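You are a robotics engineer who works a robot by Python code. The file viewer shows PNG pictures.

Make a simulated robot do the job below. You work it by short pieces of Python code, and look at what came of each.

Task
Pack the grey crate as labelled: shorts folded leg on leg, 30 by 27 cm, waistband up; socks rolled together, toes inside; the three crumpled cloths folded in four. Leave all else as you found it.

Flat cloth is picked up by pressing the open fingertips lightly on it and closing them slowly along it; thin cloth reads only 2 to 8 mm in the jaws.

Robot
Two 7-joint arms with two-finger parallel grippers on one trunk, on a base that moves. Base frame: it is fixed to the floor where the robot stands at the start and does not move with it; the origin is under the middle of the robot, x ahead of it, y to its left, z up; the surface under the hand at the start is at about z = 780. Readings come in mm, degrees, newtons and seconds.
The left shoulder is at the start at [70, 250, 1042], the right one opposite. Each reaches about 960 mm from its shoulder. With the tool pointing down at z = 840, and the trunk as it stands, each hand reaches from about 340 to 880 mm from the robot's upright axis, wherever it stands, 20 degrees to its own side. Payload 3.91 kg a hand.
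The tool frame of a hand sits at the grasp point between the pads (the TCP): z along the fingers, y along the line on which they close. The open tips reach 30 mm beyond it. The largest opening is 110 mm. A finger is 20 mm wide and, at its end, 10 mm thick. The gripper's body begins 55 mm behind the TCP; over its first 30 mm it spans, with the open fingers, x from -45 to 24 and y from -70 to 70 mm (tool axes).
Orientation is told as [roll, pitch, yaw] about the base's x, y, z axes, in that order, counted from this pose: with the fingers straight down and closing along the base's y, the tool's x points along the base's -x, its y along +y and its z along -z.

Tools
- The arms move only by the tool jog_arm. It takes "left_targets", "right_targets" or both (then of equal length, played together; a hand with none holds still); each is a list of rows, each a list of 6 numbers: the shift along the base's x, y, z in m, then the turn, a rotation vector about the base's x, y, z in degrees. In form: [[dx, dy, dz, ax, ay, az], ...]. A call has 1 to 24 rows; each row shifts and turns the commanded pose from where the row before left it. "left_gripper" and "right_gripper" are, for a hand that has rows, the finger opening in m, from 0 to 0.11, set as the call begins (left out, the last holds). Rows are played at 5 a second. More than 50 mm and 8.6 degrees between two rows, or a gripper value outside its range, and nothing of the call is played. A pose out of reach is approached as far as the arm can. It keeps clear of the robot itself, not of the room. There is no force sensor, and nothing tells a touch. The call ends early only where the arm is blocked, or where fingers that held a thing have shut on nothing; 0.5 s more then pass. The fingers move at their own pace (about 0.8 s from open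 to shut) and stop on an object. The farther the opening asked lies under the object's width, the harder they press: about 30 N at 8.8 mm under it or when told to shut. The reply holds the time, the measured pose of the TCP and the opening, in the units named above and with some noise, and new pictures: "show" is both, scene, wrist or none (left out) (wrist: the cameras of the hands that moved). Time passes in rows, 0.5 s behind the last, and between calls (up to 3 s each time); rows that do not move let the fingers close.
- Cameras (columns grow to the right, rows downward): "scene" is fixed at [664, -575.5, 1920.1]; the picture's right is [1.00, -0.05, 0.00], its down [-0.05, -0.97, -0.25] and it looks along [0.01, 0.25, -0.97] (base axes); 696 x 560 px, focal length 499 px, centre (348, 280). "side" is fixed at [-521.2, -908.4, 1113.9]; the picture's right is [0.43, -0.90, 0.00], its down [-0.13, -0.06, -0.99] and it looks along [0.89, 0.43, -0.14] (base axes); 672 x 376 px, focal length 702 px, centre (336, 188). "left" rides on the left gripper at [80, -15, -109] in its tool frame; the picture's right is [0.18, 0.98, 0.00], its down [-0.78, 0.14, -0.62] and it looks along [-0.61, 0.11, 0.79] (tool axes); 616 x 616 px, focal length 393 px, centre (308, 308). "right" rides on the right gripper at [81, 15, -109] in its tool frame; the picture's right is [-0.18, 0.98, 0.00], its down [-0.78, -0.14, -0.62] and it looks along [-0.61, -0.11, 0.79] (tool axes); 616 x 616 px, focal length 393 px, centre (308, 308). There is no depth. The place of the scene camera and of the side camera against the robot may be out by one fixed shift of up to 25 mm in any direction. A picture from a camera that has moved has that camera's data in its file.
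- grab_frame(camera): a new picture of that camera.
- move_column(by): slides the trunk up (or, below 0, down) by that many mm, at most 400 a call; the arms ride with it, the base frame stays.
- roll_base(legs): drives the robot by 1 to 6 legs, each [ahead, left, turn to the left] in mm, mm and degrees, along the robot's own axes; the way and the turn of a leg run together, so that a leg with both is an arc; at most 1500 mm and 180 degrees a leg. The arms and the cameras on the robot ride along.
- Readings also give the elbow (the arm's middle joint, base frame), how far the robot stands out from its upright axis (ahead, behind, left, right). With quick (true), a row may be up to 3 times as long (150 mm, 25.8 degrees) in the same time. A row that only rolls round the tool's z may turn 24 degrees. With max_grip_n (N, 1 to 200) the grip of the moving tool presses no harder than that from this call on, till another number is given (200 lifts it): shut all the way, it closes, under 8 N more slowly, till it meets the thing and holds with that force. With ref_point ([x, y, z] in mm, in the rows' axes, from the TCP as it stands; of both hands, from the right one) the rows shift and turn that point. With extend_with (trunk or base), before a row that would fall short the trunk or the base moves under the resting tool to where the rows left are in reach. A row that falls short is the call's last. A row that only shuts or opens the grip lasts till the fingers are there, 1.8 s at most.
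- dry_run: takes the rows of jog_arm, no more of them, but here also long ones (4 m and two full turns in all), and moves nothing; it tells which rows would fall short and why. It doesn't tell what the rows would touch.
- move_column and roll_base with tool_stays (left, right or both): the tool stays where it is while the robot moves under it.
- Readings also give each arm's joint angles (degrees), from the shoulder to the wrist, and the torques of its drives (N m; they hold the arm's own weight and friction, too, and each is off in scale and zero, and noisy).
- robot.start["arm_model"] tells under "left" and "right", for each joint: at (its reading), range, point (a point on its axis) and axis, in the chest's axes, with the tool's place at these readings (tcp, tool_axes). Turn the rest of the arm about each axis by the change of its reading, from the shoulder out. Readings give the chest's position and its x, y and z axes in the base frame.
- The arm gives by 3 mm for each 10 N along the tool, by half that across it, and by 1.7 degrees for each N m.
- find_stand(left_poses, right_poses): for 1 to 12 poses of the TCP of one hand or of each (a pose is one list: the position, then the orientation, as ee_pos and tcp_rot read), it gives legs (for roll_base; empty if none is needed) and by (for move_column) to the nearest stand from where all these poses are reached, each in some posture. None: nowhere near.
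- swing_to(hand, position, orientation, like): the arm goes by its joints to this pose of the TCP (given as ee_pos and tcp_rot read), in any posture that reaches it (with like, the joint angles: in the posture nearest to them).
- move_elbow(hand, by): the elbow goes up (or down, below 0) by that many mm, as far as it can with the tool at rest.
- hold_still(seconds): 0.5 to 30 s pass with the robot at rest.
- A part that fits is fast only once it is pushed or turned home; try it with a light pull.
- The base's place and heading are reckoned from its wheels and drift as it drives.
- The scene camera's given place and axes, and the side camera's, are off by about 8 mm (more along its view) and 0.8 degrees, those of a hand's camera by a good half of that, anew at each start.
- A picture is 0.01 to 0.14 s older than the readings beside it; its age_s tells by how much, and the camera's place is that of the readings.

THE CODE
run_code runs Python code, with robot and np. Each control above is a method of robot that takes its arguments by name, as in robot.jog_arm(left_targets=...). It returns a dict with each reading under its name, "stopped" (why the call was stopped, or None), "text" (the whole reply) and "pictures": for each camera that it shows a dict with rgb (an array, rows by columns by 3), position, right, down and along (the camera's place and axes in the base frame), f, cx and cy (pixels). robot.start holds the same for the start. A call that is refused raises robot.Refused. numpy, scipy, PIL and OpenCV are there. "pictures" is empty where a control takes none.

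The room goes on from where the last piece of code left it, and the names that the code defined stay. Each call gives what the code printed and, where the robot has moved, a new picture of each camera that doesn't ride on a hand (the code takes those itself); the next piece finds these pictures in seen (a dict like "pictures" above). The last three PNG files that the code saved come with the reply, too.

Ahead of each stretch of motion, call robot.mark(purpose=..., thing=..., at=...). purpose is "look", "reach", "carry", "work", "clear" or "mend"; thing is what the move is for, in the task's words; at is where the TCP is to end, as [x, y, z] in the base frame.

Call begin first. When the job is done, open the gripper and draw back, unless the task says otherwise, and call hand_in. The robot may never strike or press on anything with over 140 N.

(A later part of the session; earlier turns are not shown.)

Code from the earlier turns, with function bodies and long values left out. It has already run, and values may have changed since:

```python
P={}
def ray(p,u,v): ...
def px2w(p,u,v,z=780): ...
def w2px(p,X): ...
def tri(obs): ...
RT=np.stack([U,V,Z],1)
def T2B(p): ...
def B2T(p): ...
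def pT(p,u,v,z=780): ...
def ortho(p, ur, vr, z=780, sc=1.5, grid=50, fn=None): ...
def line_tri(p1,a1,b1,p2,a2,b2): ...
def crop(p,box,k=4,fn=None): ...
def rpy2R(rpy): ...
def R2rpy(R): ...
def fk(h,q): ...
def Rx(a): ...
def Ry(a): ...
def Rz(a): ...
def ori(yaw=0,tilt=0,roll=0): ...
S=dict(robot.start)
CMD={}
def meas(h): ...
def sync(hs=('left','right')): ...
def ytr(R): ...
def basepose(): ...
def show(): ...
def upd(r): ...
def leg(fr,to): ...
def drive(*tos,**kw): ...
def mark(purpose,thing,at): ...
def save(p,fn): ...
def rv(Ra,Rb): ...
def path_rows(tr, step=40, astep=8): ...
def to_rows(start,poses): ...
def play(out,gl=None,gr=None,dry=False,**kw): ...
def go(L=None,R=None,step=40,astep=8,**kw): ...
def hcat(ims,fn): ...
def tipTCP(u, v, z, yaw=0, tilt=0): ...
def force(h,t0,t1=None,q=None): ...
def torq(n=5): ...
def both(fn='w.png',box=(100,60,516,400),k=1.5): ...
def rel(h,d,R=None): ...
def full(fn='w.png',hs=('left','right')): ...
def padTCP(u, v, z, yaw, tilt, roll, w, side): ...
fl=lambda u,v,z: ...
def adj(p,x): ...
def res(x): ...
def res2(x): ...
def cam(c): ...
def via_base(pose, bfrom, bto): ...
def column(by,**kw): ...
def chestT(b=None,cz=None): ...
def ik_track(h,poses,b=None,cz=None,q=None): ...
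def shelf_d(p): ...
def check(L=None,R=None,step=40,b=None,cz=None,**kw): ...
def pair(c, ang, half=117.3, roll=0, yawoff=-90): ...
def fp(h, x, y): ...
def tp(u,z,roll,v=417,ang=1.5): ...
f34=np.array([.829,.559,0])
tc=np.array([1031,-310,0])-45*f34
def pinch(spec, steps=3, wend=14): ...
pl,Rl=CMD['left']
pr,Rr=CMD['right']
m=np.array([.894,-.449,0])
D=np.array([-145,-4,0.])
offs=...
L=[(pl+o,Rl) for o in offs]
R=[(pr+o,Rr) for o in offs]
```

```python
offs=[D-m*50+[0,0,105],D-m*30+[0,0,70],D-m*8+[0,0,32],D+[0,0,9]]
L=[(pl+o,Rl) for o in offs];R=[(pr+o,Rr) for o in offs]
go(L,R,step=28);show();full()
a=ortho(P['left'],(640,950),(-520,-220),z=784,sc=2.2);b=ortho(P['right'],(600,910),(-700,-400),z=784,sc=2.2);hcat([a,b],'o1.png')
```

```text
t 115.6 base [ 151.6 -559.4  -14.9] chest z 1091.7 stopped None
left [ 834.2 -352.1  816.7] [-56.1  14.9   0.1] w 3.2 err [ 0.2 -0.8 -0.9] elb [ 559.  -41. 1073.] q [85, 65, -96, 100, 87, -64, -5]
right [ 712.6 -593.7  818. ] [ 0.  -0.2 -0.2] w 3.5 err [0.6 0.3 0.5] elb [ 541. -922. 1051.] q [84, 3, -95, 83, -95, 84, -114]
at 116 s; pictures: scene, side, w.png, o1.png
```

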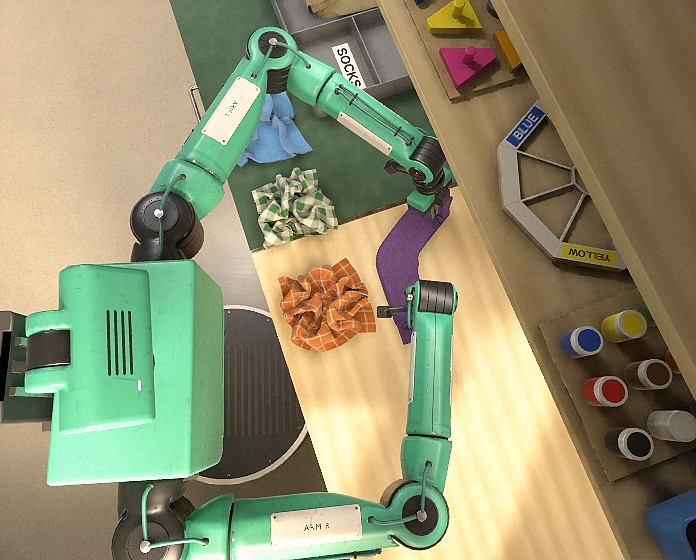

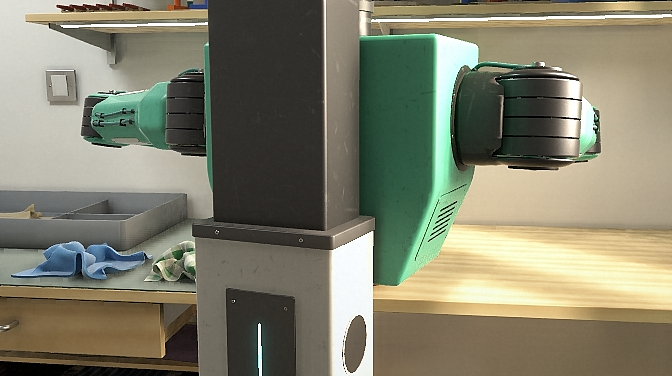

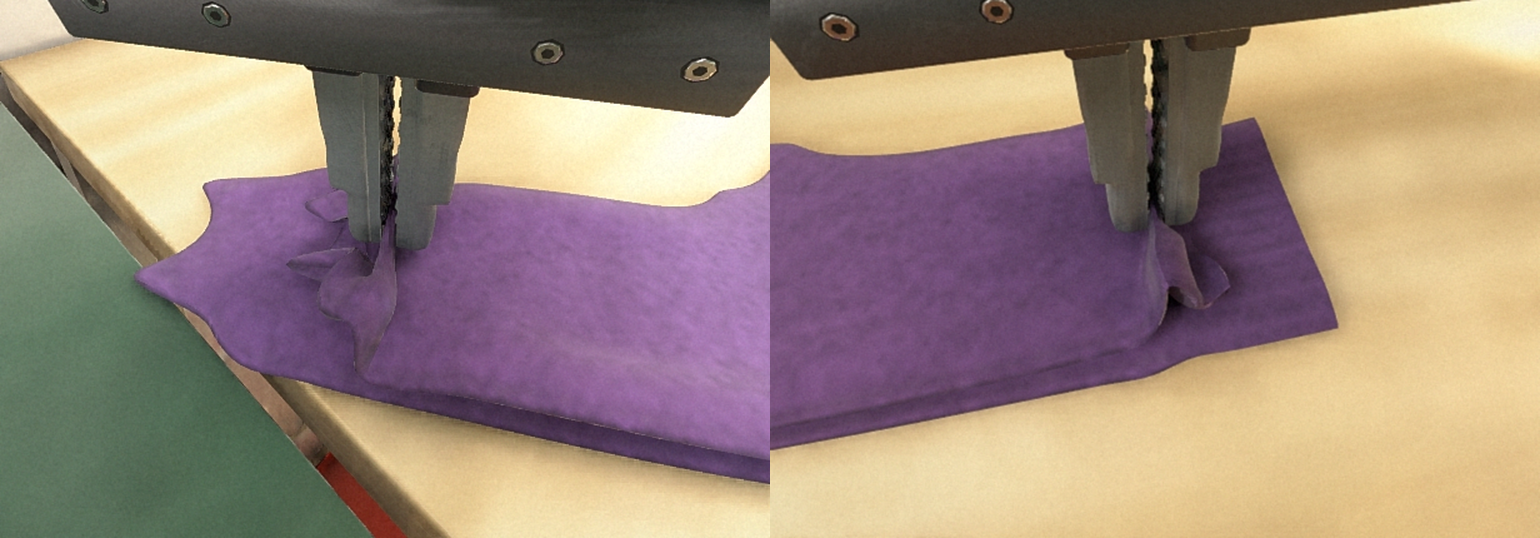

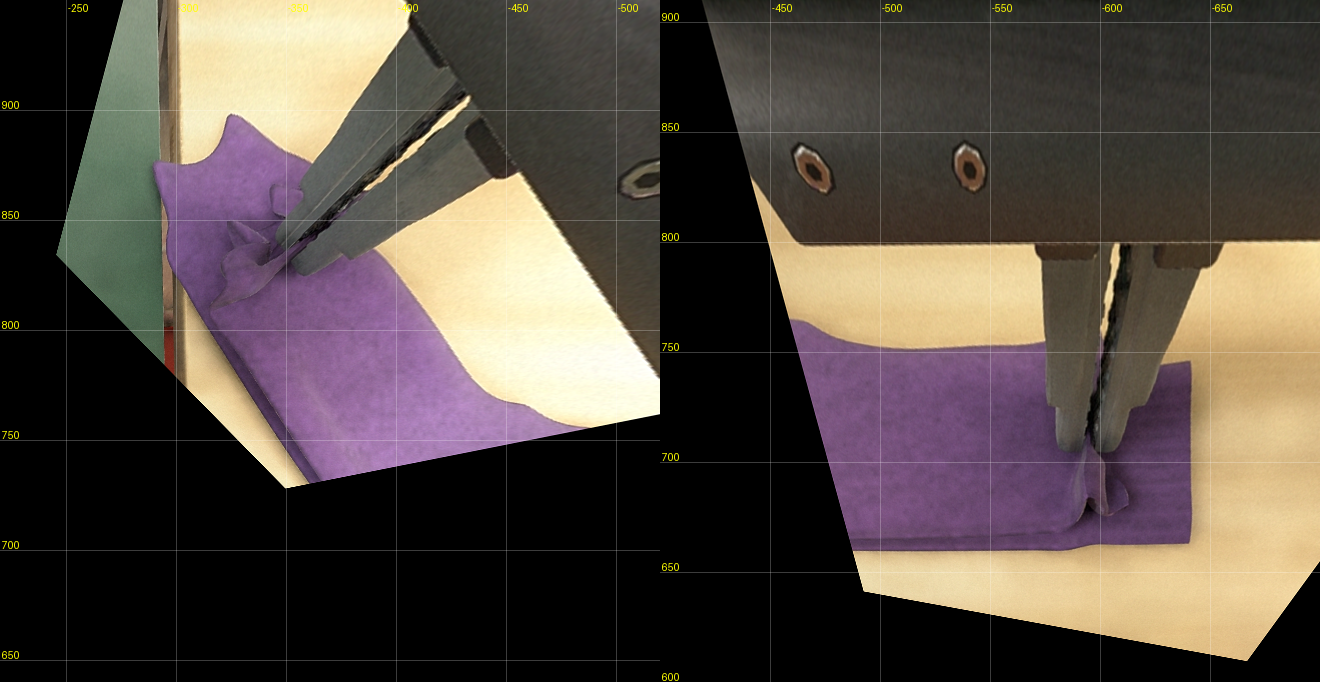

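```python
mark('carry','socks',CMD['left'][0]+[-7,0,-5])
go([rel('left',[-7,1,0]),rel('left',[-7,1,-4.5])],[rel('right',[-8,0,0]),rel('right',[-8,0,-5])])
go([rel('left',f34*9)],[rel('right',[0,-8,0])],gl=22,gr=20)
go([rel('left',f34*11)],[rel('right',[0,-10,0])],gl=44,gr=40);show();both()
```

```text
t 118.1 base [ 151.6 -559.4  -14.9] chest z 1093.8 stopped None
left [ 843.2 -340.   812.9] [-56.1  15.   -0.1] w 43.7 err [-0.3 -0.8 -0.2] elb [ 558.  -41. 1074.] q [84, 65, -97, 98, 88, -64, -8]
right [ 704.4 -611.3  813.2] [-0.  -0.2 -0.1] w 39.8 err [0.4 0.7 0.7] elb [ 535. -940. 1050.] q [84, 6, -96, 86, -96, 83, -114]
at 118 s; pictures: scene, side, w.png
```

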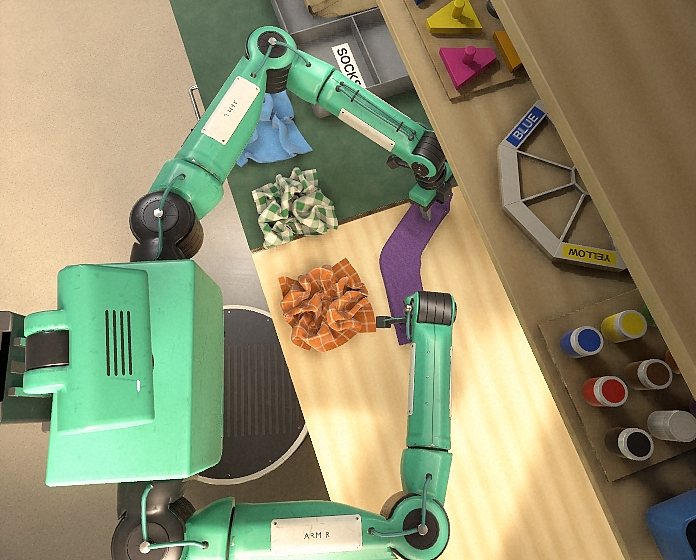

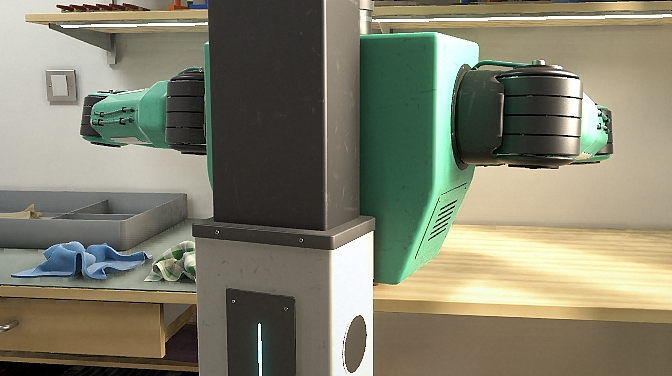

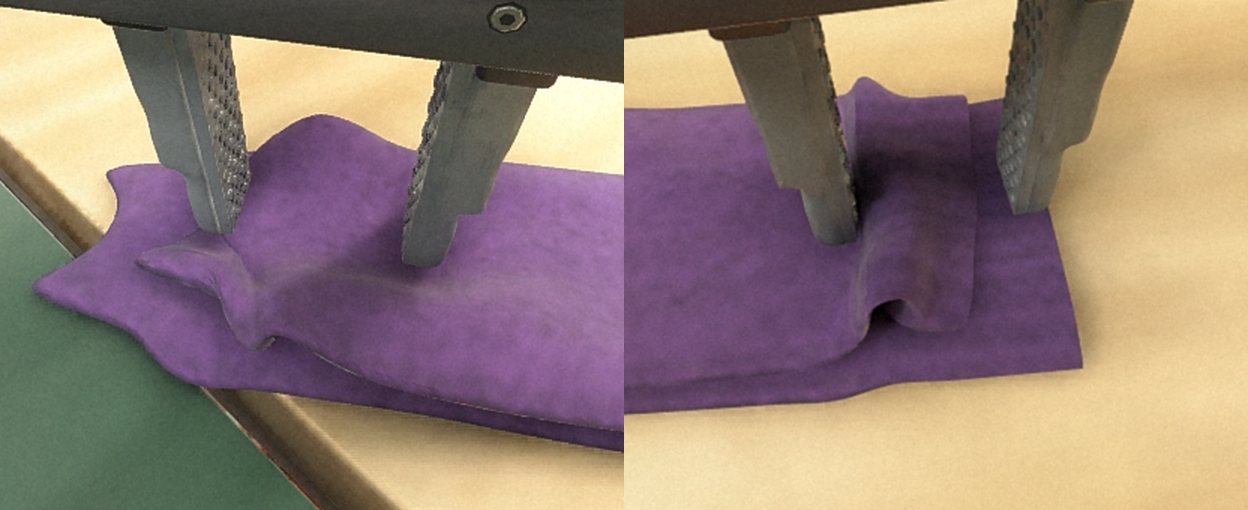

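```python
mark('reach','socks',CMD['left'][0]-f34*19)
go([rel('left',[0,0,-3])],[rel('right',[0,0,30])]);show()
pinch({'left':(44,-f34)});show();both()
def relB(x,y,z,b=None):
    b=basepose() if b is None else b;return np.r_[b[:2],0]+Rz(b[2])@[x,y,0]+[0,0,z]
HP=np.array([595,-771,1030.]);TH2=42   # hang point (left tips), direction of the right hand's fingers
dz2=Rz(TH2)@[1.,0,0]
L=[tipTCP(795,-372,840,-60,12),tipTCP(725,-440,925,-75,5),tipTCP(700,-600,958,-105,0),tipTCP(665,-715,985,-128,0),tipTCP(*HP,TH2-180,0)]
Rpre=HP+[0,0,-20]-dz2*120
R=[([695,-700,890],ori(3,10)),([650,-850,950],ori(10,30)),([580,-930,1000],ori(22,52)),([510,-920,1025],ori(34,68)),(Rpre+[0,0,22],ori(TH2,78))]
check(L,R)
```

```text
t 119.1 base [ 151.6 -559.4  -14.9] chest z 1093.8 stopped None
left [ 843.7 -340.3  812.4] [-56.1  15.1   0. ] w 43.5 err [ 0.1 -1.1  2.3] elb [ 558.  -41. 1073.] q [84, 65, -97, 98, 88, -64, -8]
right [ 703.5 -612.   842.9] [-0.  -0.1 -0.2] w 39.7 err [-0.5  0.   0.4] elb [ 536. -943. 1066.] q [86, 6, -94, 87, -94, 86, -113]
t 121.4 base [ 151.6 -559.4  -14.9] chest z 1093.8 stopped None
left [ 828.7 -350.6  812.3] [-55.9  14.8   0.1] w 6.2 err [ 0.9 -0.8  2.2] elb [ 556.  -40. 1073.] q [84, 66, -97, 101, 86, -64, -5]
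right [ 704.2 -611.1  843.2] [ 0.  -0.2 -0.2] w 39.7 err [0.2 0.9 0.7] elb [ 536. -942. 1066.] q [86, 6, -94, 87, -94, 86, -113]
left n 20 ikerr 0 shelf: elb 100 wr 92 cam 127 | elb vmin -410 zmin 1078 cam zmin 917 end [ 662. -410. 1202.] | lim [ 65.  30.  51.  29.  58.  18. 138.] q [105.   7. -84.  93. 106. -97. -34.]
right n 20 ikerr 0 shelf: elb 286 wr 201 cam 314 | elb vmin -1220 zmin 1076 cam zmin 962 end [   84. -1213.  1092.] | lim [ 77.  33.  53.  -2.  51.  31. -11.] q [  86.   88.  -91.  146. -101.    9. -174.]
dry 20 right hand would fall short: row 17, 20 (row 17: joint 7 at its end (1 is at the shoulder); short by 15.0 mm and 4.0 degrees; the last pose is in reach with the trunk moved by 100.0 mm; with extend_with the robot looks for a place from which the rows are in reach)
at 121 s; pictures: scene, side, w.png
```

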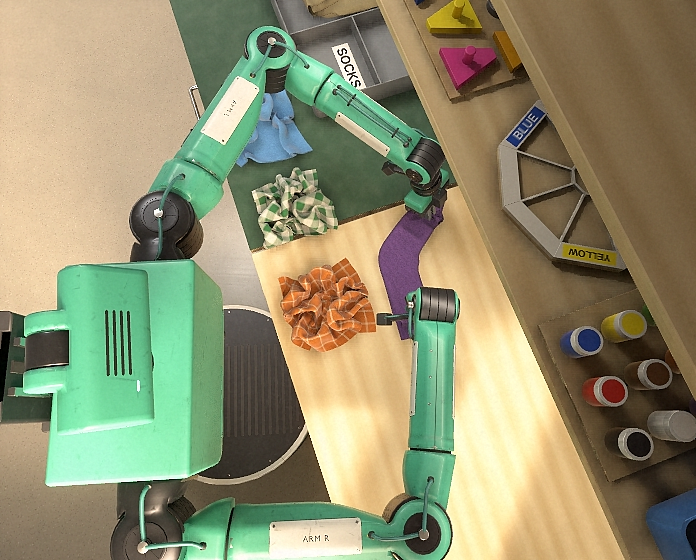

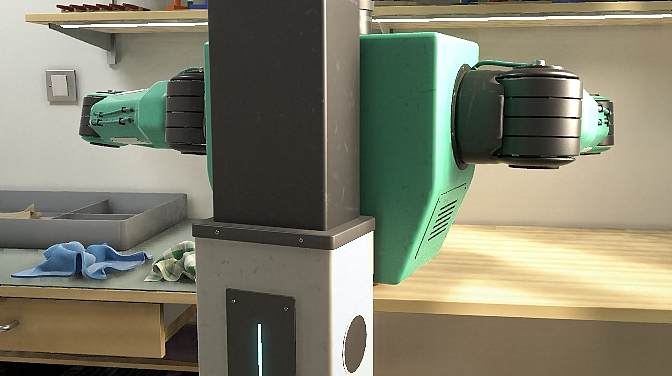

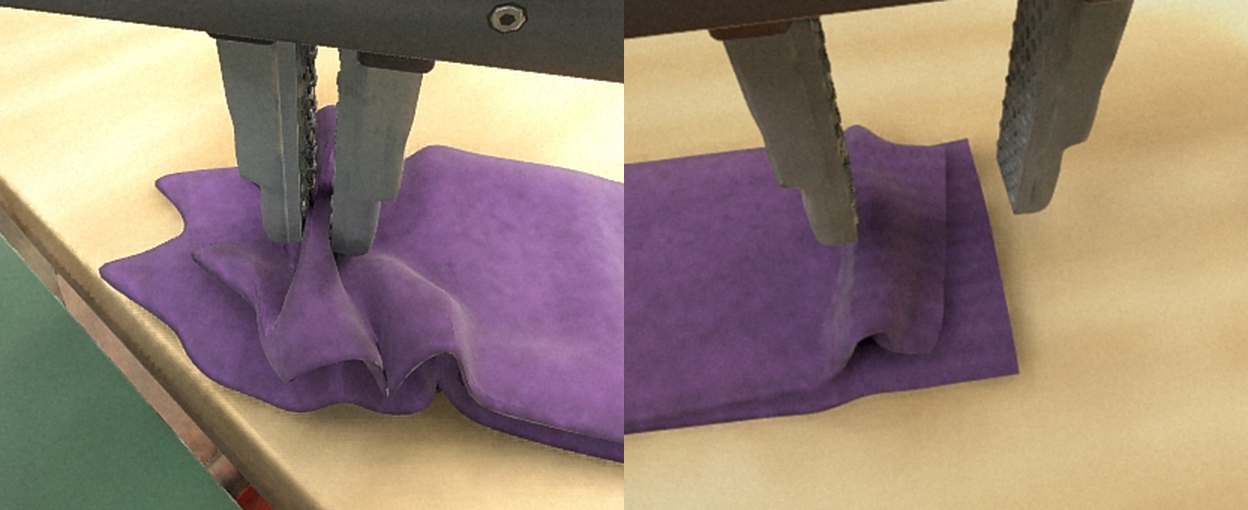

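```python
mark('carry','socks',HP+[0,0,30])
go([rel('left',[-8,-5,18])],[rel('right',[0,-15,20])])
r=drive((30,-570,-5),tool_stays='both');show()
TH2=37;dz2=Rz(TH2)@[1.,0,0]
L=[tipTCP(785,-380,850,-62,10),tipTCP(725,-440,925,-75,5),tipTCP(700,-600,958,-105,0),tipTCP(665,-715,985,-130,0),tipTCP(*HP,TH2-180,0)]
Rpre=HP+[0,0,-20]-dz2*120
R=[([690,-740,900],ori(0,12)),([645,-860,955],ori(5,32)),([580,-930,1000],ori(14,52)),([515,-910,1025],ori(26,68)),(Rpre+[0,0,22],ori(TH2,77))]
check(L,R)
```

```text
t 125.1 base [  28.8 -568.2   -4.8] chest z 1092.1 stopped None
left [ 816.9 -353.3  827.1] [-55.8  15.1   0.1] w 6.1 err [0. 0. 0.] elb [ 469. -126. 1065.] q [85, 38, -94, 66, 95, -68, -24]
right [ 702.7 -623.9  862.9] [ 0.1 -0.1 -0.1] w 39.7 err [0. 0. 0.] elb [ 468. -914. 1077.] q [88, 11, -92, 70, -91, 87, -126]
left n 20 ikerr 0 shelf: elb 248 wr 92 cam 125 | elb vmin -418 zmin 1070 cam zmin 927 end [ 495. -418. 1197.] | lim [ 65.  17.  52.  60.  61.  17. 106.] q [105.  -6. -87.  65. 103. -98. -66.]
right n 20 ikerr 0 shelf: elb 335 wr 199 cam 312 | elb vmin -1224 zmin 1082 cam zmin 977 end [   96. -1223.  1089.] | lim [76. 38. 54.  4. 23. 30. 30.] q [  86.   85.  -90.  140. -141.   17. -130.]
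dry 20 every row is in reach
at 125 s; pictures: scene, side
```

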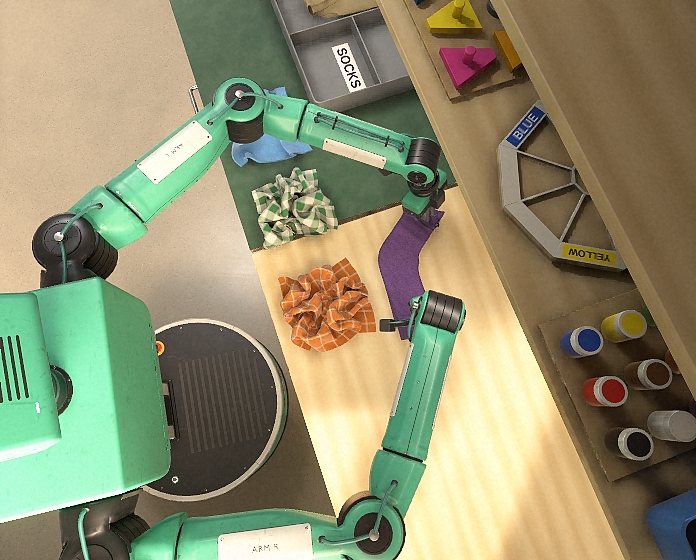

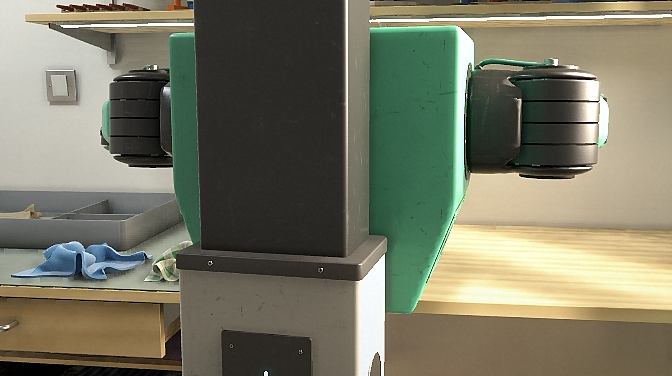

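```python
HP=np.array([590,-745,1140.])
L=[tipTCP(785,-380,850,-62,10),tipTCP(720,-440,930,-75,5),tipTCP(680,-540,985,-100,0),tipTCP(635,-650,1070,-125,0),tipTCP(*HP,TH2-180,0)]
Rpre=HP+[0,0,-20]-dz2*105
R=[([690,-740,900],ori(0,12)),([650,-850,960],ori(5,32)),([595,-900,1020],ori(14,52)),([535,-880,1080],ori(26,70)),(Rpre+[0,0,6],ori(TH2,86))]
check(L,R)
go(L,R,step=35,gr=60);show();full()
```

```text
left n 20 ikerr 0 shelf: elb 246 wr 81 cam 76 | elb vmin -409 zmin 1070 cam zmin 927 end [ 477. -409. 1253.] | lim [ 57.  18.  52.  59.  56.   9. 103.] q [ 113.   -5.  -82.   61.  108. -106.  -69.]
right n 20 ikerr 0 shelf: elb 335 wr 199 cam 312 | elb vmin -1222 zmin 1082 cam zmin 977 end [  138. -1219.  1095.] | lim [76. 38. 54.  3. 19. 30. 34.] q [  89.   79.  -79.  141. -145.   22. -118.]
dry 20 every row is in reach
t 130.5 base [  29.  -568.2   -4.8] chest z 1092.3 stopped None
left [ 590.4 -747.1 1170.3] [-143.     0.1    0. ] w 4.6 err [ 0.4 -2.1  0.3] elb [ 482. -406. 1251.] q [113, -4, -81, 62, 108, -106, -67]
right [ 506.2 -808.3 1126.3] [39.2 85.8 -2.1] w 59.7 err [ 0.  -0.1  0.3] elb [  138. -1219.  1091.] q [86, 79, -75, 141, -143, 23, -120]
at 131 s; pictures: scene, side, w.png
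```

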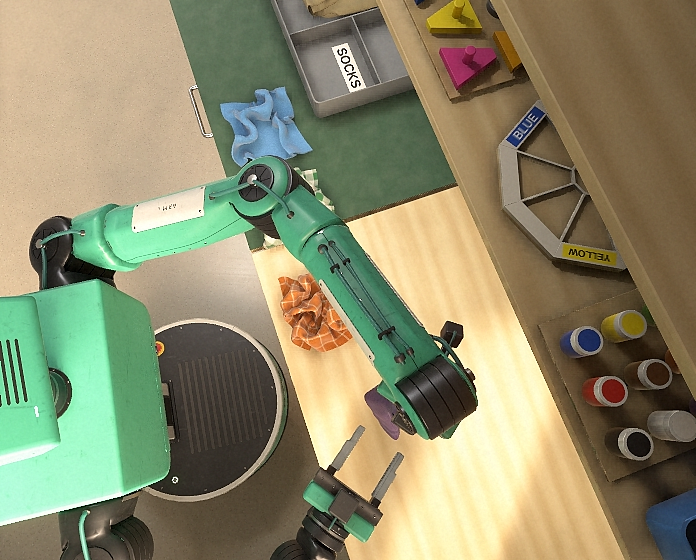

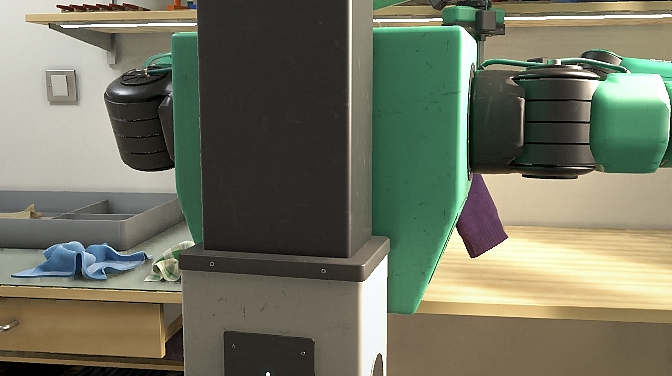

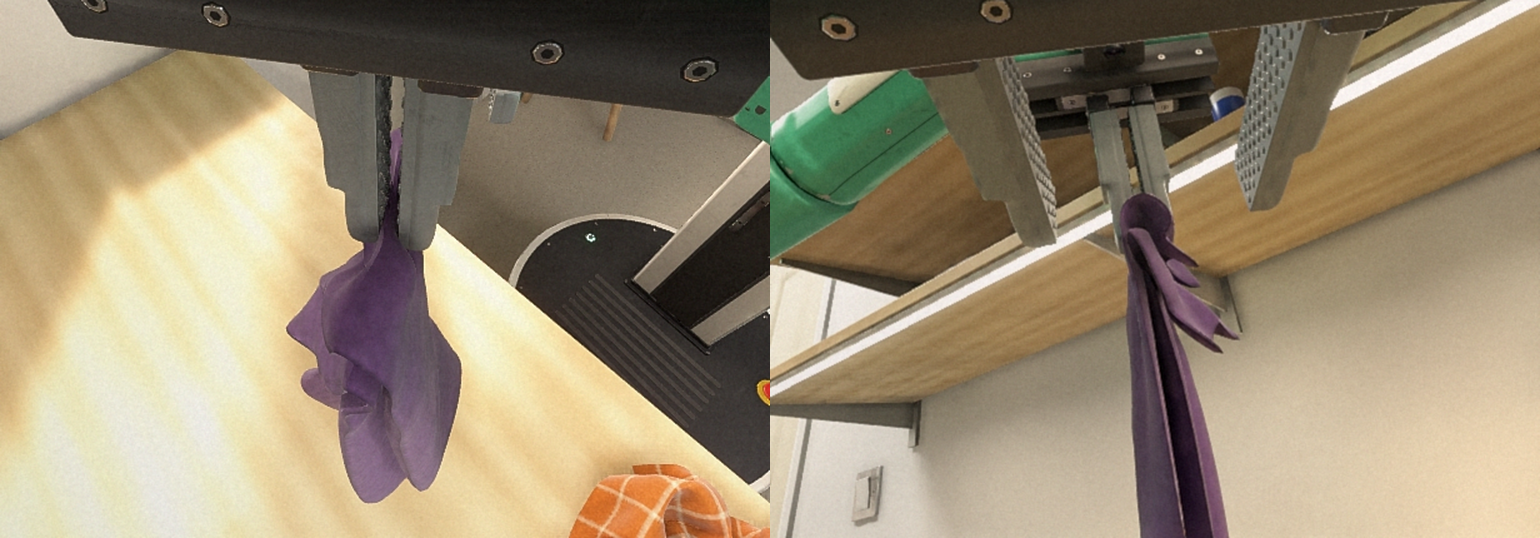

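```python
pL,RL=meas('left');tipL=pL+RL[:,2]*30;n2=Rz(TH2+90)@[1.,0,0]
def loc(X): X=np.array(X)-tipL;return np.array([X@dz2,X@n2,X[2]])   # along right fingers, toward robot side, up
def on_plane(p,q,X0,nrm):
    o=B2T(p['position']);d=B2T(ray(p,*q));return o+d*((X0-o)@nrm)/(d@nrm)
def on_sphere(p,q,X0,r):
    o=B2T(p['position']);d=B2T(ray(p,*q));d/=np.linalg.norm(d);b=(X0-o)@d;c=r*r-np.linalg.norm(o+d*b-X0)**2
    return o+d*(b+np.sqrt(max(c,0)))
for x,y in((370,503),(420,490)):
    for r_ in(140,160):print('heel',r_,loc(on_sphere(P['left'],fp('left',x,y),tipL,r_)))
sdp=cam('side')
for q in((472,258),(508,238)):
    for u in(520,560):print('cuff',u,loc(on_plane(sdp,q,np.array([u,0,0]),np.array([1.,0,0]))))
for n,x,y in(('ear1',1238,337),('ear2',1220,351),('top ear',1197,283),('loop',1147,197),('main l',1133,440),('main r',1205,440),('fingertip',1125,258)):
    print(n,[loc(on_plane(P['right'],fp('right',x,y),tipL+dz2*a,dz2)) for a in(-40,0,30)])
hcat([crop(P['left'],(220,0,420,260),4).rotate(180),crop(P['right'],(200,0,400,300),4).rotate(180),crop(cam('scene'),(340,360,440,460),8)],'o1.png')
```

```text
heel 140 [  70.9    3.9 -120.6]
heel 160 [  70.     3.2 -143.8]
heel 140 [  62.4   24.5 -122.9]
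heel 160 [  60.7   25.6 -145.8]
cuff 520 [ -64.    32.1 -317.2]
cuff 560 [ -33.     6.6 -326.8]
cuff 520 [-101.5  -17.8 -278.8]
cuff 560 [ -71.8  -44.8 -287.2]
ear1 [array([-40. , -22.4, -55.4]), array([  0. , -30.9, -47.3]), array([ 30. , -37.3, -41.2])]
ear2 [array([-40. , -15. , -58.8]), array([  0. , -21.8, -51.5]), array([ 30., -27., -46.])]
top ear [array([-40. , -12.5, -33.8]), array([  0. , -18.7, -20.9]), array([ 30. , -23.4, -11.3])]
loop [array([-40. ,  -0. ,   5.5]), array([ 0. , -3.5, 27.1]), array([30. , -6.2, 43.4])]
main l [array([-40. ,  18.8, -80.1]), array([  0. ,  19.5, -77.4]), array([ 30. ,  20. , -75.5])]
main r [array([-40. ,  -3.7, -84.1]), array([ -0. ,  -8. , -82.3]), array([ 30. , -11.2, -81. ])]
fingertip [array([-40. ,  12.8, -19.4]), array([-0. , 12.1, -3.3]), array([30. , 11.6,  8.7])]
at 133 s; pictures: none, as the robot has not moved
```

```python
G2=tipL+[0,0,-23]+n2*0
R=[(G2,ori(TH2,88))]
check(None,R)
mark('reach','socks',G2)
go(None,R,step=25);show();full()
```

```text
right n 3 ikerr 0 shelf: elb 522 wr 333 cam 327 | elb vmin -1210 zmin 1065 cam zmin 1041 end [  258. -1180.  1065.] | lim [86. 74. 72.  6.  7. 86. 57.] q [  81.   61.  -74.  130. -157.   29. -113.]
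dry 3 every row is in reach
t 134.6 base [  29.  -568.2   -4.8] chest z 1091.7 stopped None
left [ 590.3 -747.1 1170.3] [-143.     0.1    0. ] w 4.6 err [ 0.3 -2.1  0.3] elb [ 481. -406. 1251.] q [113, -4, -81, 62, 108, -106, -67]
right [ 590.8 -747.3 1117.9] [33.8 87.7  3.5] w 59.7 err [ 0.4 -0.2  0.6] elb [  260. -1178.  1054.] q [78, 60, -70, 130, -153, 30, -118]
at 135 s; pictures: scene, side, w.png
```

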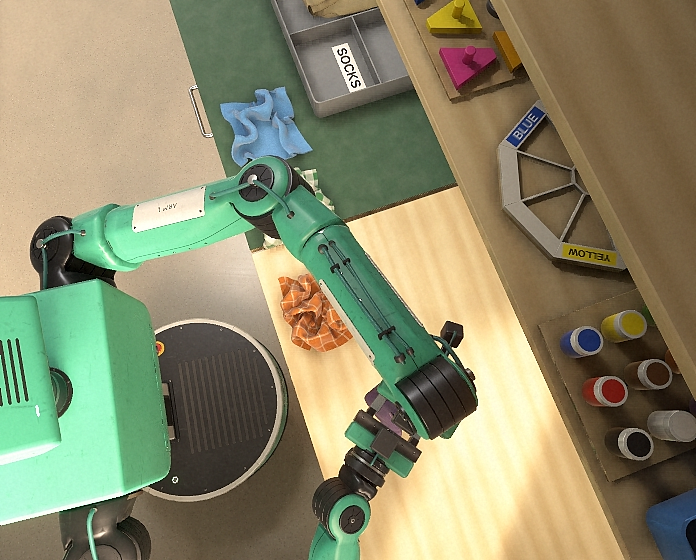

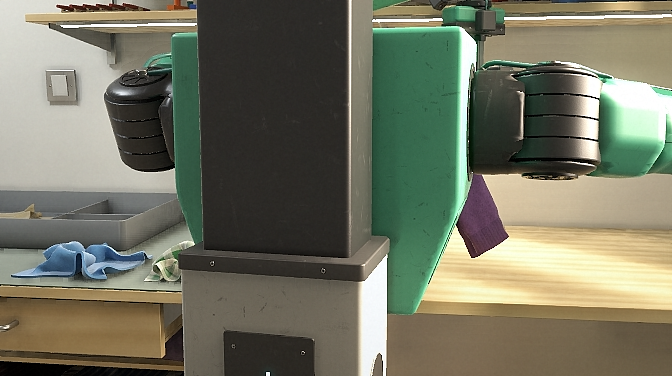

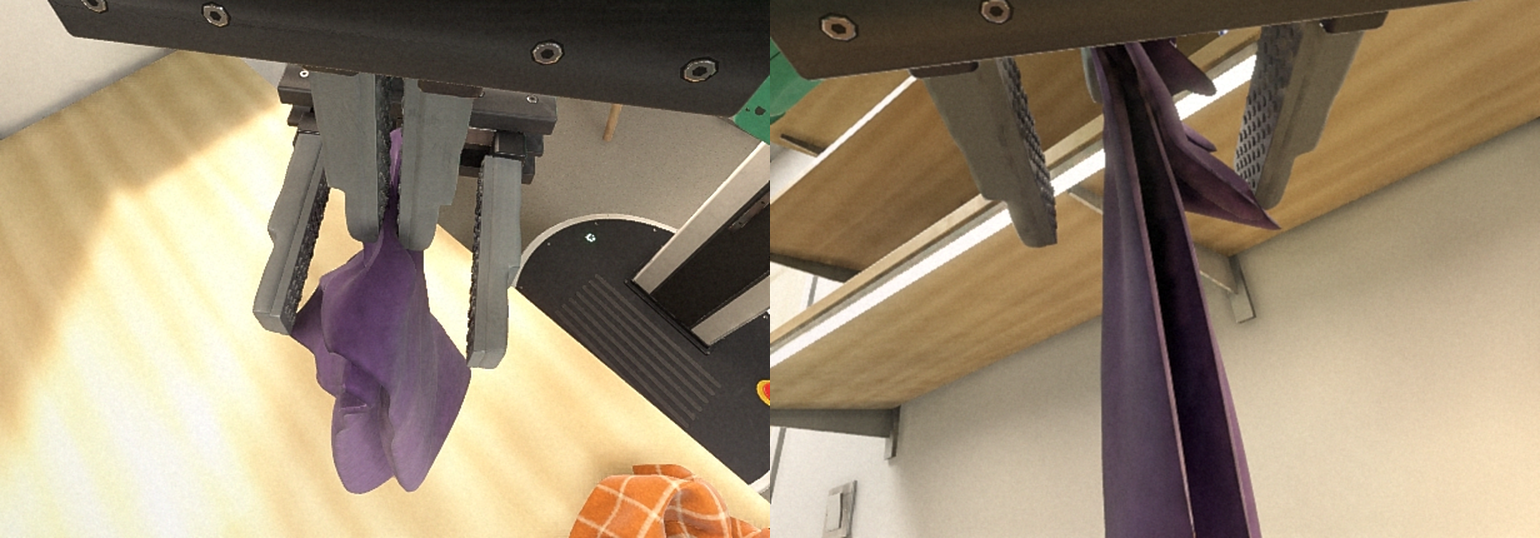

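```python
go(None,[rel('right',[0,0,0])],gr=0);show()
L=[(pL+[0,0,8],RL),([590,-705,1200],ori(-135,3)),([590,-620,1165],ori(-120,25)),([620,-545,1070],ori(-112,52)),([650,-530,1000],ori(-108,70))]
check(L,None)
mark('reach','socks',L[-1][0])
go(L,None,gl=50,step=40);show();full()
```

```text
t 135.8 base [  29.  -568.2   -4.8] chest z 1091.7 stopped None
left [ 590.3 -747.2 1170.5] [-143.1    0.1    0. ] w 4.8 err [ 0.3 -2.2  0.5] elb [ 481. -406. 1251.] q [113, -4, -81, 62, 108, -106, -67]
right [ 590.5 -746.8 1117.8] [40.2 88.  -2.9] w 6.6 err [0.1 0.3 0.5] elb [  260. -1177.  1053.] q [78, 60, -70, 130, -154, 30, -117]
left n 14 ikerr 0 shelf: elb 248 wr 83 cam 88 | elb vmin -414 zmin 982 cam zmin 962 end [ 442. -114.  982.] | lim [ 56.  17.  66.  53.  30.   7. 103.] q [ 68.  39. -60.  87. 134. -70. -66.]
dry 14 every row is in reach
t 139.8 base [  29.  -568.2   -4.8] chest z 1092.3 stopped None
left [ 650.1 -529.9  999.8] [-107.4   69.8   -0.6] w 50.1 err [ 0.1  0.1 -0.2] elb [ 442. -104.  999.] q [71, 41, -65, 88, 137, -67, -67]
right [ 590.9 -746.5 1117.7] [40.3 88.  -3. ] w 6.6 err [0.5 0.6 0.4] elb [  260. -1178.  1053.] q [78, 60, -70, 130, -154, 30, -117]
at 140 s; pictures: scene, side, w.png
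```

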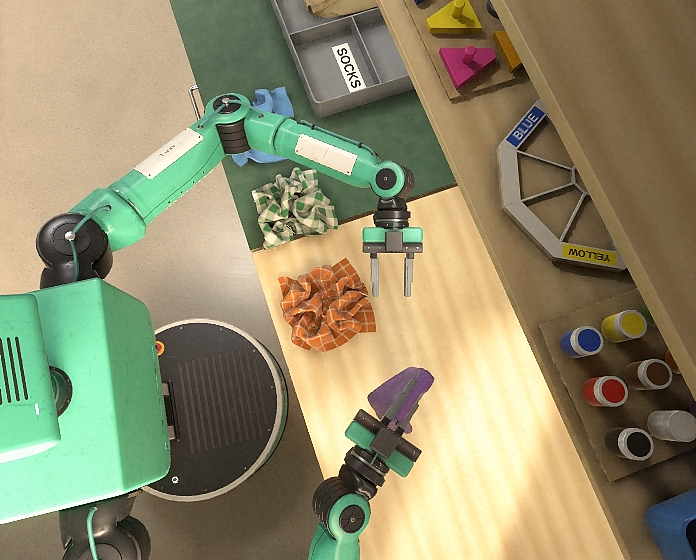

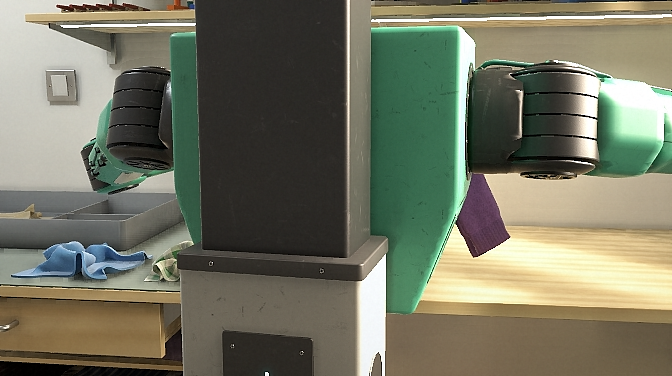

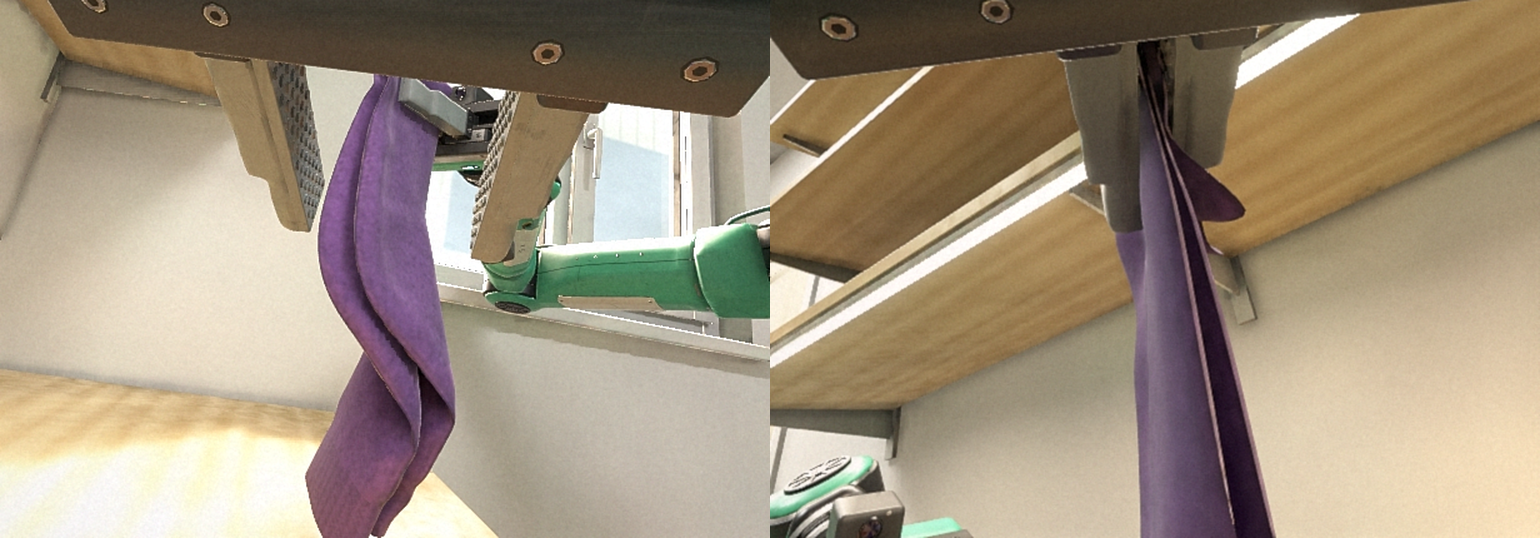

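```python
def fkT(h,q):
    c,Q=chestT();t,Rt,pts,ax=fk(h,q);return Q@t+c,Q@Rt
def swing(h,pose,like):
    r=upd(robot.swing_to(hand=h,position=[float(x) for x in T2B(pose[0])],orientation=[float(x) for x in R2rpy(RT@pose[1])],like=[float(x) for x in like]));sync([h]);return r
q0=np.array(S['right_joint angles']);print(q0,fkT('right',q0)[0],meas('right')[0])
q1=q0.copy();q1[3]-=8;q1[4:]=[155,-18,-168]
for t in np.linspace(0,1,7):
    p,Rq=fkT('right',q0+(q1-q0)*t);z=Rq[:,2];print(p,'az',round(np.degrees(np.arctan2(z[1],z[0]))),'el',round(np.degrees(np.arcsin(z[2]))),'x',Rq[:,0])
```

```text
[  77.6   60.1  -69.5  130.3 -153.6   29.8 -117.3] [ 585.9 -742.7 1122.3] [ 590.9 -746.5 1117.7]
[ 585.9 -742.7 1122.3] az 38 el -2 x [-0. -0. -1.]
[ 542.2 -704.  1096.2] az 58 el -10 x [-0.6  0.2 -0.7]
[ 514.6 -688.4 1130.1] az 70 el 1 x [-0.9  0.3 -0.1]
[ 532.2 -701.2 1166.2] az 66 el 11 x [-0.8  0.2  0.6]
[ 564.8 -718.4 1161.3] az 58 el 10 x [-0.2 -0.1  1. ]
[ 567.1 -717.1 1134.4] az 60 el 2 x [ 0.5 -0.3  0.8]
[ 535.6 -705.6 1140.3] az 73 el 4 x [ 0.9 -0.3  0.3]
at 140 s; pictures: none, as the robot has not moved
```

```python
q1[0]=86;q1[2]=-86;q1[3]=120
for t in np.linspace(0,1,5):
    p,Rq=fkT('right',q0+(q1-q0)*t);z=Rq[:,2];print(p,'az',round(np.degrees(np.arctan2(z[1],z[0]))),'el',round(np.degrees(np.arcsin(z[2]))))
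pose=fkT('right',q1)
mark('work','socks',pose[0])
r=swing('right',pose,q1);show();full()
```

```text
[ 585.9 -742.7 1122.3] az 38 el -2
[ 527.2 -691.5 1091.6] az 66 el -8
[ 543.6 -697.3 1131.7] az 66 el 7
[ 585.9 -718.8 1093.7] az 56 el -2
[ 553.8 -706.  1070.9] az 72 el -6
Traceback (most recent call last):
  File "code60", line 7, in <module>
    r=swing('right',pose,q1);show();full()
  File "code59", line 5, in swing
    r=upd(robot.swing_to(hand=h,position=[float(x) for x in T2B(pose[0])],orientation=[float(x) for x in R2rpy(RT@pose[1])],like=[float(x) for x in like]));sync([h]);return r
          ~~~~~~~~~~~~~~^^^^^^^^^^^^^^^^^^^^^^^^^^^^^^^^^^^^^^^^^^^^^^^^^^^^^^^^^^^^^^^^^^^^^^^^^^^^^^^^^^^^^^^^^^^^^^^^^^^^^^^^^^^^^^^^^^^^^^^^^^^^^^^^^^
Refused: it found no way there; nothing moved
at 140 s; pictures: scene, side
```

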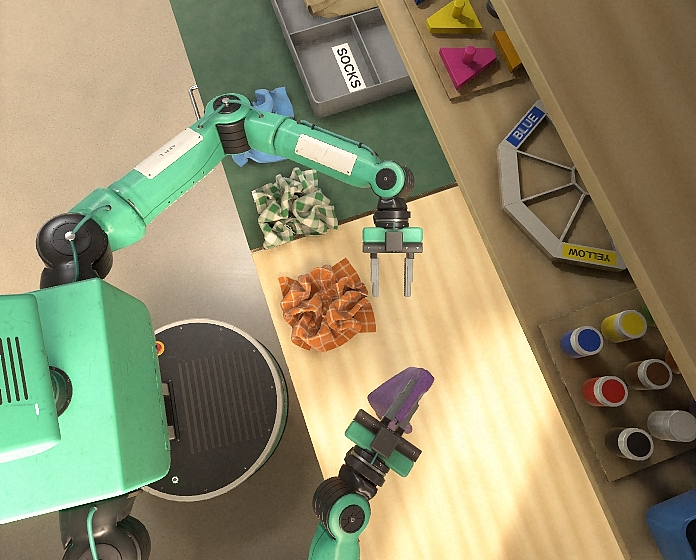

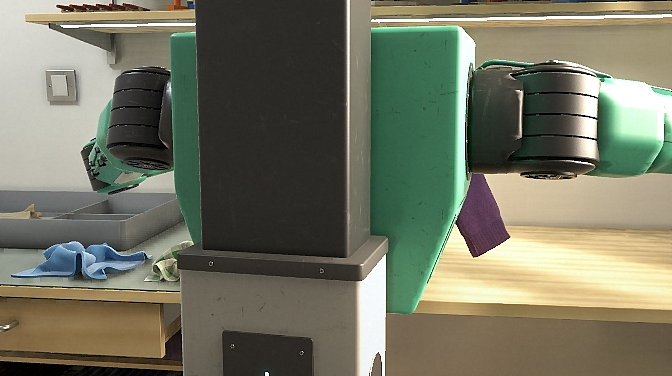

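```python
qa=q0.copy();qa[0]=84;qa[2]=-82;qa[3]=120;qa[4:]=[-95,16,-150]
qb=qa.copy();qb[4:]=[150,16,-163]
qs=[q0+(qa-q0)*t for t in np.linspace(0,1,7)[1:]]+[qa+(qb-qa)*t for t in np.linspace(0,1,33)[1:]]
p0,R0_=fkT('right',q0);pm,Rm=meas('right')
poses=[(fkT('right',q)[0]+(pm-p0),fkT('right',q)[1]) for q in qs]
for (p,Rq),q in list(zip(poses,qs))[::4]+[(poses[-1],qs[-1])]:
    z=Rq[:,2];print(p,'az',round(np.degrees(np.arctan2(z[1],z[0]))),'el',round(np.degrees(np.arcsin(z[2]))),q[4:])
check(None,poses)
```

```text
[ 594.3 -743.1 1099.6] az 41 el -6 [-143.8   27.5 -122.8]
[ 603.8 -738.4 1058.9] az 52 el -12 [-104.8   18.3 -144.6]
[ 591.6 -728.8 1058.1] az 60 el -11 [ -72.    16.  -151.2]
[ 572.3 -716.5 1073.7] az 67 el -6 [ -41.4   16.  -152.8]
[ 561.7 -711.2 1098.7] az 71 el 1 [ -10.8   16.  -154.5]
[ 562.8 -714.3 1126.1] az 70 el 10 [  19.8   16.  -156.1]
[ 575.2 -725.  1148.4] az 65 el 16 [  50.5   16.  -157.7]
[ 595.5 -740.3 1159.3] az 57 el 20 [  81.1   16.  -159.3]
[ 618.1 -755.9 1155.7] az 48 el 19 [ 111.7   16.  -161. ]
[ 636.6 -767.4 1138.7] az 42 el 13 [ 142.3   16.  -162.6]
[ 639.9 -769.3 1132.8] az 41 el 12 [ 150.   16. -163.]
right n 38 ikerr 0 shelf: elb 497 wr 295 cam 182 | elb vmin -1179 zmin 915 cam zmin 1008 end [  274. -1124.   915.] | lim [71. 70. 46. 16. 19. 89. 11.] q [ 48.  47. -36. 119.  47. -20. -77.]
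dry 38 every row is in reach
at 140 s; pictures: scene, side
```

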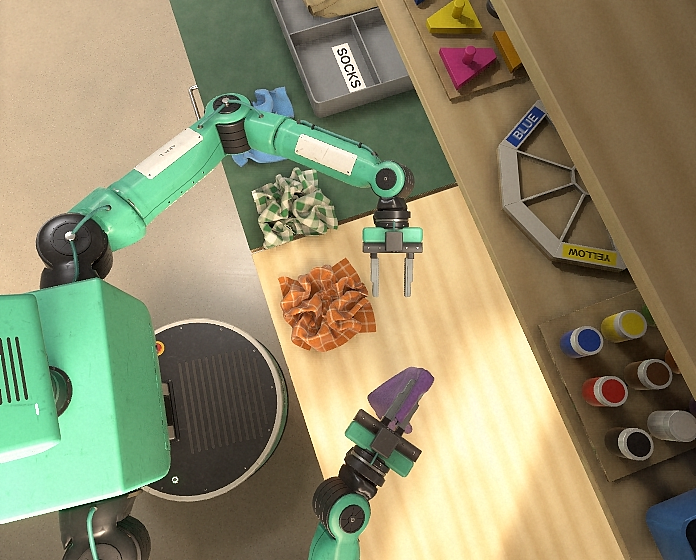

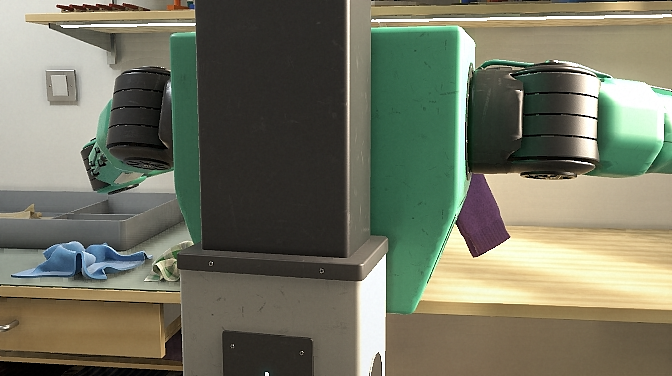

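```python
ok=None
for w in ([148,-20,-158],[135,-22,-150],[90,-20,-155],[0,15,-155]):
    q1=q0.copy();q1[0]=85;q1[2]=-84;q1[3]=120;q1[4:]=w
    pose=fkT('right',q1);pose=(pose[0]+(pm-p0),pose[1])
    try:
        mark('work','socks',pose[0]);r=swing('right',pose,q1);ok=w;break
    except robot.Refused as e: print(w,e)
print(ok);show();full()
```

```text
[148, -20, -158] it found no way there; nothing moved
[135, -22, -150] it found no way there; nothing moved
[90, -20, -155] it found no way there; nothing moved
[0, 15, -155] it found no way there; nothing moved
None
t 139.8 base [  29.  -568.2   -4.8] chest z 1092.3 stopped None
left [ 650.1 -529.9  999.8] [-107.4   69.8   -0.6] w 50.1 err [ 0.1  0.1 -0.2] elb [ 442. -104.  999.] q [71, 41, -65, 88, 137, -67, -67]
right [ 590.9 -746.5 1117.7] [40.3 88.  -3. ] w 6.6 err [0.5 0.6 0.4] elb [  260. -1178.  1053.] q [78, 60, -70, 130, -154, 30, -117]
at 140 s; pictures: scene, side, w.png
```

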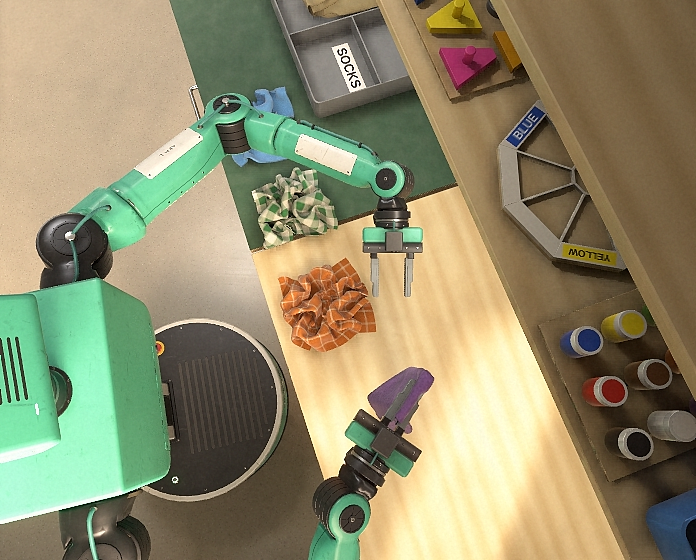

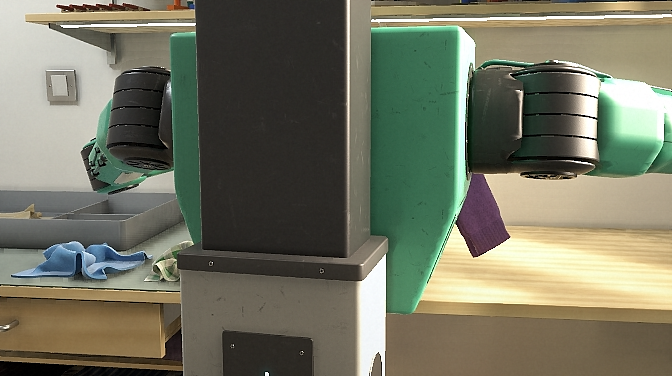

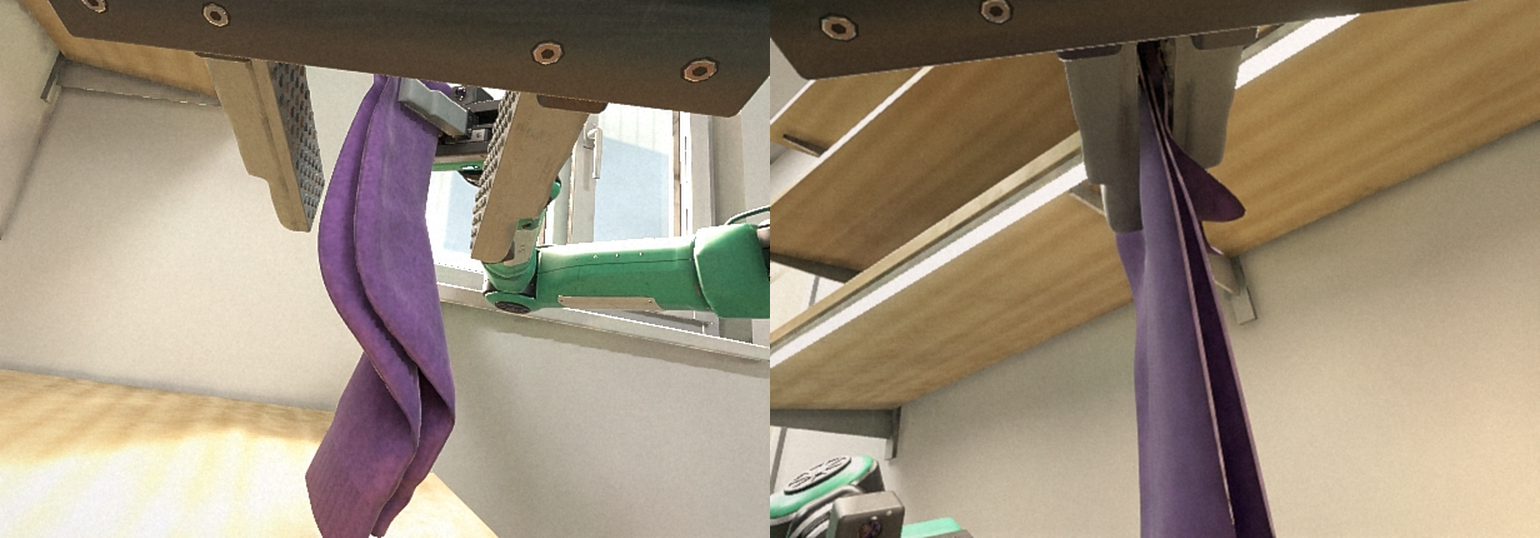

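```python
def spin(pose,a): return (pose[0],pose[1]@Rz(a))
def dry(h,poses):
    r=robot.dry_run(**{h+'_targets':to_rows(CMD[h],poses)});return r['text']
print('pure',dry('right',[spin(CMD['right'],30*i) for i in range(1,23)]))
def cone_path(beta,j5end,n=12,j7=-150):
    qa=q0.copy();qa[4:]=[-100,beta,j7];qb=qa.copy();qb[4:]=[j5end,beta,j7-12]
    qs=[q0+(qa-q0)*t for t in (.5,1)]+[qa+(qb-qa)*t for t in np.linspace(0,1,n+1)[1:]]
    return [(fkT('right',q)[0]+(pm-p0),fkT('right',q)[1]) for q in qs]
for beta in (16,25,35):
    ps=cone_path(beta,150)
    print(beta,dry('right',ps+[spin(ps[-1],33*i) for i in range(1,11)]))
```

```text
pure right hand would fall short: row 13, 14, 15, 16, 17, 18, 19 (row 13: the arm would meet the robot's body; short by 0.0 mm and 15.0 degrees; another posture of the arm reaches the last pose; with extend_with the robot looks for a place from which the rows are in reach)
16 right hand would fall short: row 24 (row 24: the arm would meet the robot's body; short by 0.0 mm and 35.0 degrees; another posture of the arm reaches the last pose; with extend_with the robot looks for a place from which the rows are in reach)
25 right hand would fall short: row 23, 24 (row 23: the arm would meet the robot's body; short by 0.0 mm and 3.0 degrees; another posture of the arm reaches the last pose; with extend_with the robot looks for a place from which the rows are in reach)
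35 right hand would fall short: row 23, 24 (row 23: the arm would meet the robot's body; short by 0.0 mm and 6.0 degrees; another posture of the arm reaches the last pose; with extend_with the robot looks for a place from which the rows are in reach)
at 140 s; pictures: scene, side
```

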